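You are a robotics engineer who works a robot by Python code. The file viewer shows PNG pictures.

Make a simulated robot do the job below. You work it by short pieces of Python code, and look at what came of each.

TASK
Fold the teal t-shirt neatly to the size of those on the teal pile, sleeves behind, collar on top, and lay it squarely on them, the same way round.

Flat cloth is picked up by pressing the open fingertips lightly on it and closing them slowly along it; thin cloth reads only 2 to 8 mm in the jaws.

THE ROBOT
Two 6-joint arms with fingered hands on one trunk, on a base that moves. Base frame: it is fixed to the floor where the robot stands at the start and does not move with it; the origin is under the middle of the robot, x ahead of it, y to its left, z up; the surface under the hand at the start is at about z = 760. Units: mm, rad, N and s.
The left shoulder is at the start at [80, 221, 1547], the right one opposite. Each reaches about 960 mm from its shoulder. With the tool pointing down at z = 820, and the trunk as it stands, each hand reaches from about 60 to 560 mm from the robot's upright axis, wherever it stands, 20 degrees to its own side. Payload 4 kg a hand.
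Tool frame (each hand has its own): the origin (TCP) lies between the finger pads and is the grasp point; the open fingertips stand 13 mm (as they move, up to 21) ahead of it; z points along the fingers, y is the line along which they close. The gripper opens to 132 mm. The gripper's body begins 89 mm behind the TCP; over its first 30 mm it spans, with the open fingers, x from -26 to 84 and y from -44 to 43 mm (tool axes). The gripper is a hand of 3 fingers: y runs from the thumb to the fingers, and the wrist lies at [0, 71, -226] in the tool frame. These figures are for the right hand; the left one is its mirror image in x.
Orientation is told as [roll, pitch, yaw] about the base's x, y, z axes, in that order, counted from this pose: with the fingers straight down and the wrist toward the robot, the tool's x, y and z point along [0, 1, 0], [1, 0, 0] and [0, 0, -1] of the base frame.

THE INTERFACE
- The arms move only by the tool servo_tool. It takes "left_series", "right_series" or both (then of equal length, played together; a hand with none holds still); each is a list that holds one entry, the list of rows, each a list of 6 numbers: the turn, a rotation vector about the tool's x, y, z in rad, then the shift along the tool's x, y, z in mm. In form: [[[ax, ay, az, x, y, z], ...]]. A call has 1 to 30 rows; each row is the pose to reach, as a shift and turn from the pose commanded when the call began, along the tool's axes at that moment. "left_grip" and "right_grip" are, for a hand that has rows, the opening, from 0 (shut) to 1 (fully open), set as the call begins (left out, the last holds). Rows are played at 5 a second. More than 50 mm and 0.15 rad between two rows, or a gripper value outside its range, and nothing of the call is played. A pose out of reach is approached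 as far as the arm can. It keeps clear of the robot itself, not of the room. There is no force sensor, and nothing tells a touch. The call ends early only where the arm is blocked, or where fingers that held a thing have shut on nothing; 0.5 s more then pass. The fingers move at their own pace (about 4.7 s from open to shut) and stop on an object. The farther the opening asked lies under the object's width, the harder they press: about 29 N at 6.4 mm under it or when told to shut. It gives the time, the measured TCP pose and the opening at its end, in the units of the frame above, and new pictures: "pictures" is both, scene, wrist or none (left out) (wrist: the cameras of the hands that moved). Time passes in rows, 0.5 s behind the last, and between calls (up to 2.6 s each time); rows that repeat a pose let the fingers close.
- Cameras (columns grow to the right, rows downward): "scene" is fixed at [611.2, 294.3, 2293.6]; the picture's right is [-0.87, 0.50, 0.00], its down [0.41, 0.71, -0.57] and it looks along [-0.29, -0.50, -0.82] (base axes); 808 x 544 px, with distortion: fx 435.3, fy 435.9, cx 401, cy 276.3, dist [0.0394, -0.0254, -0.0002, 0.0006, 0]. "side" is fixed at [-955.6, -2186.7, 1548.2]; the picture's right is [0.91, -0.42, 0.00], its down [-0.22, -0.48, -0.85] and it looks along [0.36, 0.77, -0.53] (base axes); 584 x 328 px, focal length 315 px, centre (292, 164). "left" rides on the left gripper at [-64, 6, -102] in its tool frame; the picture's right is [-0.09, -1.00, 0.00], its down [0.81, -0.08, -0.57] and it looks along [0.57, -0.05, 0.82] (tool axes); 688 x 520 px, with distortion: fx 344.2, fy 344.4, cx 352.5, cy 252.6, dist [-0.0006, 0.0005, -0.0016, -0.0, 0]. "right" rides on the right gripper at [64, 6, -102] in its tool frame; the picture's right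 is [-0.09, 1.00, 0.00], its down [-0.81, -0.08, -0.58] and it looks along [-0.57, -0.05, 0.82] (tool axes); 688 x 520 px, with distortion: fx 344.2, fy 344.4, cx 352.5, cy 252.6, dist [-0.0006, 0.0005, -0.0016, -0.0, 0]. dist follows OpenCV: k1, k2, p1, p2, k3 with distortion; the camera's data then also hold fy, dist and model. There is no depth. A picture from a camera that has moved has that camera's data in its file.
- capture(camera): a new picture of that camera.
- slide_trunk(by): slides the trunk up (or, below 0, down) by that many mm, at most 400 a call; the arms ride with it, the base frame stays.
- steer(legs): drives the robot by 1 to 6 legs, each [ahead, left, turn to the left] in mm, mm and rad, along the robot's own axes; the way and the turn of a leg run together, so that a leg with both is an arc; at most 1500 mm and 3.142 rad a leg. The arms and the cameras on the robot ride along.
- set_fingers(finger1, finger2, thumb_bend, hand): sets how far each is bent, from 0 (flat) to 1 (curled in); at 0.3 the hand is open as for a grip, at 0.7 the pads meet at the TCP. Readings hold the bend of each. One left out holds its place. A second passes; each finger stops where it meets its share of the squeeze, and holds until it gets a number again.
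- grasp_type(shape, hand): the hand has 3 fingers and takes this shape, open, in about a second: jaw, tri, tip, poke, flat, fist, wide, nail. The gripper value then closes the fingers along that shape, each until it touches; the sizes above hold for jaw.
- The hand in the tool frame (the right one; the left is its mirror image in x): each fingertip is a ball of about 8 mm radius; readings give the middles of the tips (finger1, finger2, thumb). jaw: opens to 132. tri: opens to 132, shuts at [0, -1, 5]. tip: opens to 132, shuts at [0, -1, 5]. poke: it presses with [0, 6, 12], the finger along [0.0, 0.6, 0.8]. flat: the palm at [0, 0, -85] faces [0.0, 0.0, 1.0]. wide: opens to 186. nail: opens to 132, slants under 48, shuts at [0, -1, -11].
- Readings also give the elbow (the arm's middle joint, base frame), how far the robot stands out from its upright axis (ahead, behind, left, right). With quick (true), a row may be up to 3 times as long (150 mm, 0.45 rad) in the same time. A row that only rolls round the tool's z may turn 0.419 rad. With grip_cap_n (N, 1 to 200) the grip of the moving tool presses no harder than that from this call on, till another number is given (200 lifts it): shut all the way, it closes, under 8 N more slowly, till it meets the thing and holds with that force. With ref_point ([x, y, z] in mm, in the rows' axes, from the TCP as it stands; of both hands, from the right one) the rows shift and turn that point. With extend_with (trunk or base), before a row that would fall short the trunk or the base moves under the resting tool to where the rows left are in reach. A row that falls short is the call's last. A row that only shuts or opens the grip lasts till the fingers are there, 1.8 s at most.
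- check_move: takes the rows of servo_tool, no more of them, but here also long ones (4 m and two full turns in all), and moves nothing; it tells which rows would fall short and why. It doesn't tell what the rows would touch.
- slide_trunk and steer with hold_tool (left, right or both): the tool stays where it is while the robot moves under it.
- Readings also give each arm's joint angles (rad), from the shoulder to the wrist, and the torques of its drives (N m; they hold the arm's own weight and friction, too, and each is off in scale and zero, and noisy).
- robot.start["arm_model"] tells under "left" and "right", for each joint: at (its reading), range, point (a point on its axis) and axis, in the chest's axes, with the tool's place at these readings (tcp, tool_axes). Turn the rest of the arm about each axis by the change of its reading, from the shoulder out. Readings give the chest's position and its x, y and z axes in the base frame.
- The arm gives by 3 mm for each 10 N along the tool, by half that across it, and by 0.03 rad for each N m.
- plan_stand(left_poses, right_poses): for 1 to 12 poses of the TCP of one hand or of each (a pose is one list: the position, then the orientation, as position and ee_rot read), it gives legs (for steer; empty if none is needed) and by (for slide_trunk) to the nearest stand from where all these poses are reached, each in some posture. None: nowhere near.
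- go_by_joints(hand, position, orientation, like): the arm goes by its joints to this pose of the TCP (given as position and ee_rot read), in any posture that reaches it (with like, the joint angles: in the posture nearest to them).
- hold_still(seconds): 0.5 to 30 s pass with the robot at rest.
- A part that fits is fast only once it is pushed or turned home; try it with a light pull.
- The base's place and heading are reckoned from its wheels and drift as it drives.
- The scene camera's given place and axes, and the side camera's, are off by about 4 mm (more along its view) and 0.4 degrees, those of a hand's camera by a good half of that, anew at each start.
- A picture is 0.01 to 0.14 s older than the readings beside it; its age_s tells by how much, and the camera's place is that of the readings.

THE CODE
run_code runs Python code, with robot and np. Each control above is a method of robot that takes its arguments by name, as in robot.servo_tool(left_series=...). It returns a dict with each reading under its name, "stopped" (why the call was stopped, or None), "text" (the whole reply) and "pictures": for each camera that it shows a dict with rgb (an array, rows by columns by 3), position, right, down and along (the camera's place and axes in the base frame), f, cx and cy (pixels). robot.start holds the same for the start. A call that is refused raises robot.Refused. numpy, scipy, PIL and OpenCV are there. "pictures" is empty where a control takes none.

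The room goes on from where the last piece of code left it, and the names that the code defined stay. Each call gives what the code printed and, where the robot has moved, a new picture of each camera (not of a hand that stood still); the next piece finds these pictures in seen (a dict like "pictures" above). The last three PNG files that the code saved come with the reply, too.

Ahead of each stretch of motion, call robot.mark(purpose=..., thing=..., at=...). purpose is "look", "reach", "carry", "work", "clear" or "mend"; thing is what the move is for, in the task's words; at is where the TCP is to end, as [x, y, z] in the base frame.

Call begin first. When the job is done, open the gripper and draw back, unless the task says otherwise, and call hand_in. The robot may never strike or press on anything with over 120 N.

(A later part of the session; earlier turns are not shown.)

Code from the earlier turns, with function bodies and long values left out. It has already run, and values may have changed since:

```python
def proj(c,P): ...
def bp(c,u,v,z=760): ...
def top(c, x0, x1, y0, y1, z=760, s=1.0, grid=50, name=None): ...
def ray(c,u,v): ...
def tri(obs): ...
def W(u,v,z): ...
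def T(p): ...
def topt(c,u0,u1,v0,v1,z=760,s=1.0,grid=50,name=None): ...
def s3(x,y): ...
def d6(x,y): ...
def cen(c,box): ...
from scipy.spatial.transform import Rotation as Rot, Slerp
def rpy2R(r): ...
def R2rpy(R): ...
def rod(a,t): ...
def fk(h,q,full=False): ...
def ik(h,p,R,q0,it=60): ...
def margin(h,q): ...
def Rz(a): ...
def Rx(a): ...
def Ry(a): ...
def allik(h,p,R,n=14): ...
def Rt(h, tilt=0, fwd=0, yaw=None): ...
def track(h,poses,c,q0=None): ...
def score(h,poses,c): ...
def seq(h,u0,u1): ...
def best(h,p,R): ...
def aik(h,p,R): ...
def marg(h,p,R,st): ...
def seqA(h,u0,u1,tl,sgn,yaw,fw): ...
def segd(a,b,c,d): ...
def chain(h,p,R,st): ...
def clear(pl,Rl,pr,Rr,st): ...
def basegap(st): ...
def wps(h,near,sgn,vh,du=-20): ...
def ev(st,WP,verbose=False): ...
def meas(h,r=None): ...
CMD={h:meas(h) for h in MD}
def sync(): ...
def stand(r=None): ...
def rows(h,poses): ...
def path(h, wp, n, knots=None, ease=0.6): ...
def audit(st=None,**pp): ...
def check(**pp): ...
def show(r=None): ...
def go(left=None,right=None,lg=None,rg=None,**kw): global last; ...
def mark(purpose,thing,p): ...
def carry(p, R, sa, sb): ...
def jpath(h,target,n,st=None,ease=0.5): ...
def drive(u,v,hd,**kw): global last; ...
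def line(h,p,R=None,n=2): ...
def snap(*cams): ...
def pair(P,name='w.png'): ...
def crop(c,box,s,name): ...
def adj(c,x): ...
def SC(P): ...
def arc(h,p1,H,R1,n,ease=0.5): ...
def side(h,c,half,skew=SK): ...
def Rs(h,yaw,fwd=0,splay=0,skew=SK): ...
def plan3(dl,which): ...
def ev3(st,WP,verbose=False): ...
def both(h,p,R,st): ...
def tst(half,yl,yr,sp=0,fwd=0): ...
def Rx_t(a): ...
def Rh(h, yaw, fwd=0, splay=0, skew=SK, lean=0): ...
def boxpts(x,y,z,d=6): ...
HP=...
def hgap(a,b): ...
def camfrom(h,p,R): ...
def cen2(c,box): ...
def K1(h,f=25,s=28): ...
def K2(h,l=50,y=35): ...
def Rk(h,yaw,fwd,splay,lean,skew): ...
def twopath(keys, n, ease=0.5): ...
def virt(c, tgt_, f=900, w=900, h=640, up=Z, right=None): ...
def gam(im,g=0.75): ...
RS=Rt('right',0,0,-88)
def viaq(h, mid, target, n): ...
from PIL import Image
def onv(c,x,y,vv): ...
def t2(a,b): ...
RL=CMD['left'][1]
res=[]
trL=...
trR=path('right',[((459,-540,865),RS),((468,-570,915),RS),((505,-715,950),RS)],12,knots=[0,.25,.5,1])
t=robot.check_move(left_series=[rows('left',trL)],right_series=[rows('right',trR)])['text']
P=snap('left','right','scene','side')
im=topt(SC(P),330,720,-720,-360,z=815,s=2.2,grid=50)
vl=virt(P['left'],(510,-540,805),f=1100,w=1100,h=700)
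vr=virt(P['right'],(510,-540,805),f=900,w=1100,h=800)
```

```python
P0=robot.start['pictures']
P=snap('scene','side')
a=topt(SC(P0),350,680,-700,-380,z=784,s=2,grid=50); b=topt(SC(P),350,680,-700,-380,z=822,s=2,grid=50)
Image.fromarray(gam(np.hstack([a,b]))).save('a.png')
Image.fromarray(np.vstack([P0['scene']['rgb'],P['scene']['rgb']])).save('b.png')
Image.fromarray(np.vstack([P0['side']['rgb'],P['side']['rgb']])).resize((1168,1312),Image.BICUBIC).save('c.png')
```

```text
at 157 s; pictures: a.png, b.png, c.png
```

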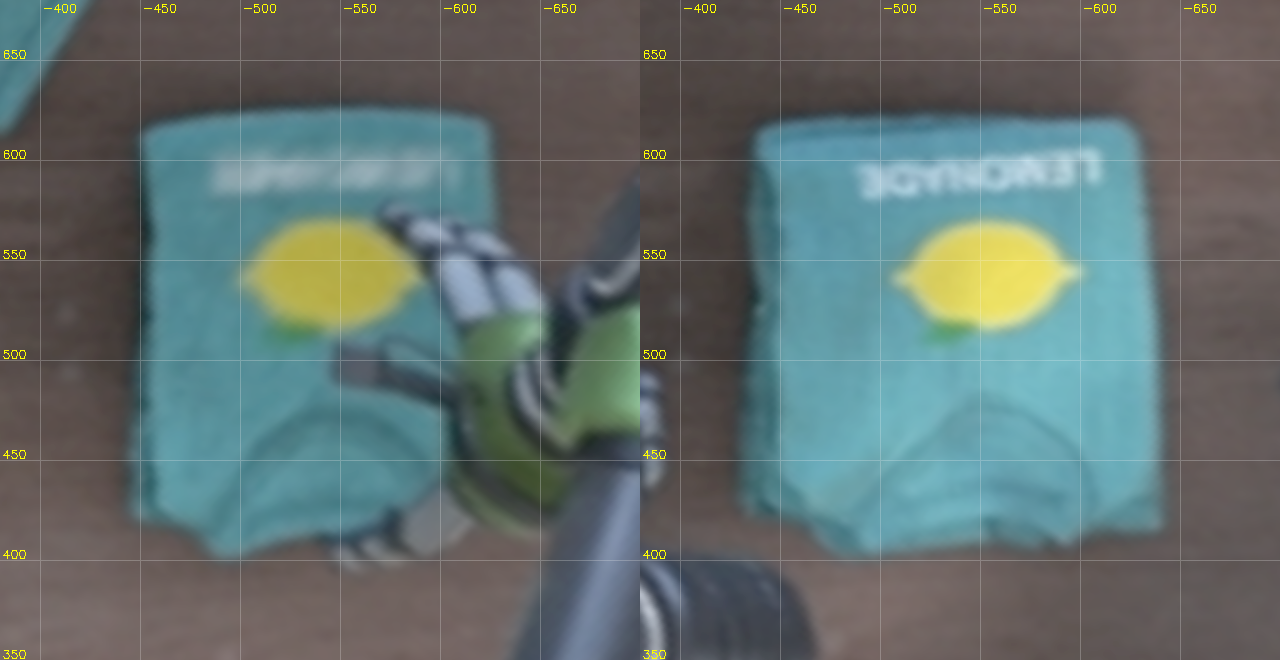

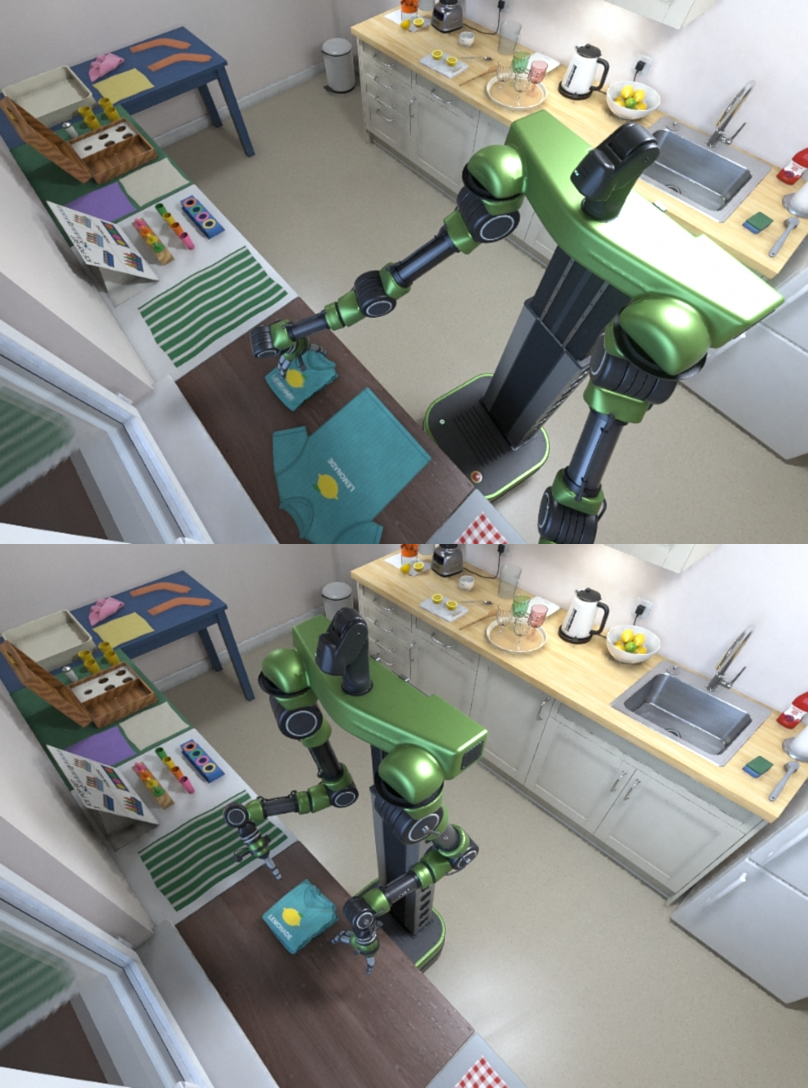

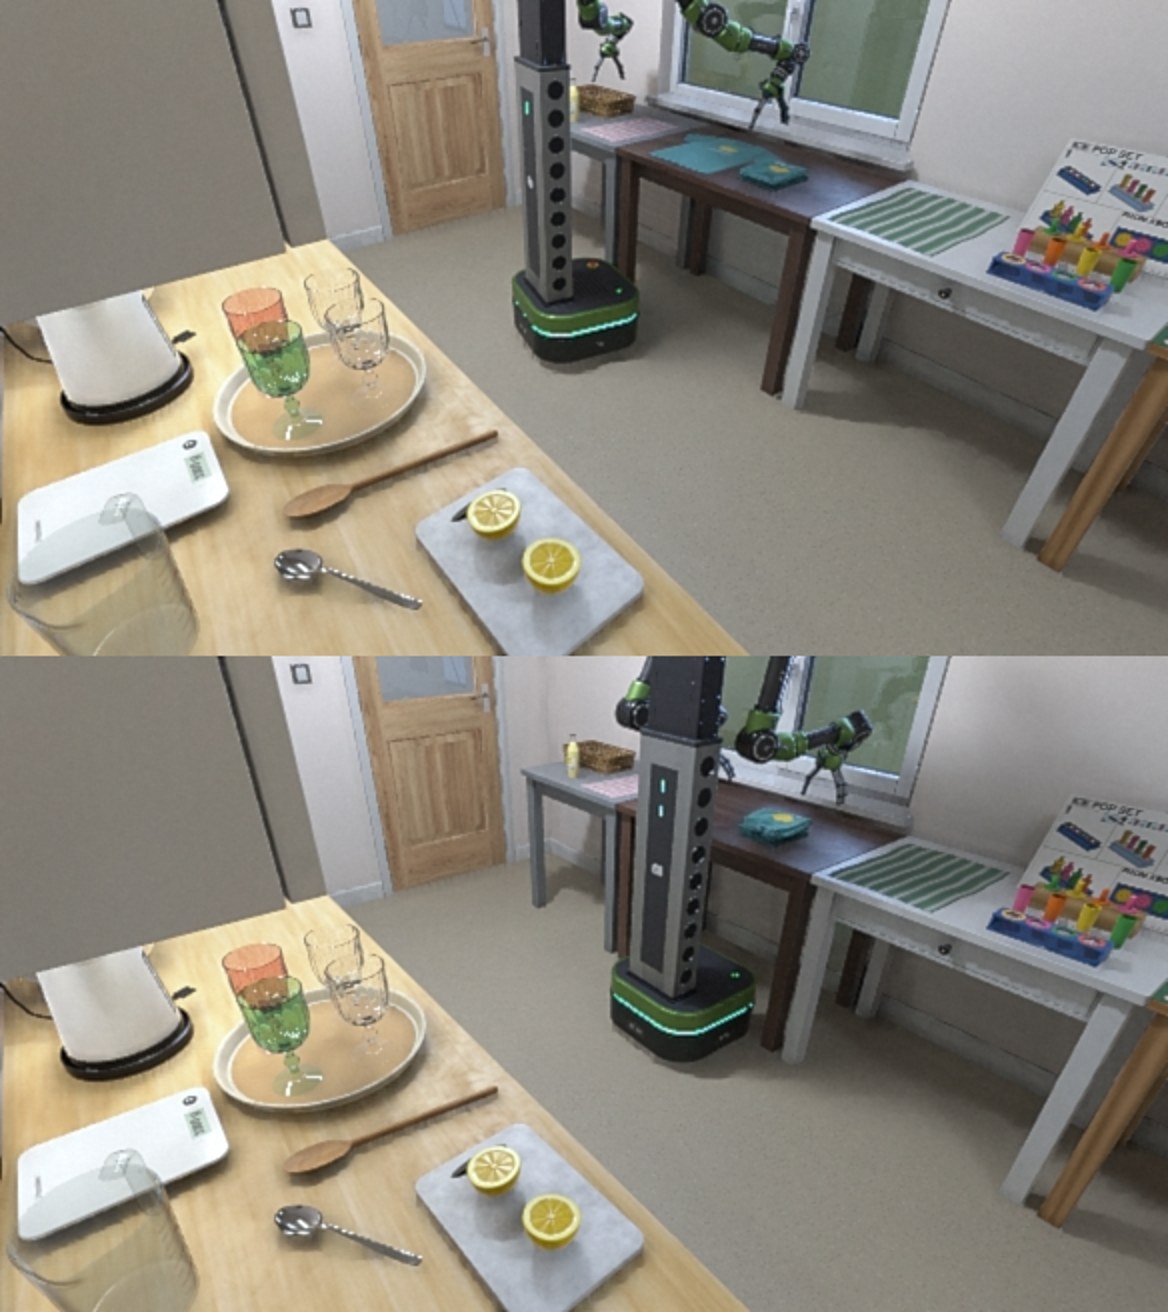

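Request:
hand_in()

```text
Handed in.
```

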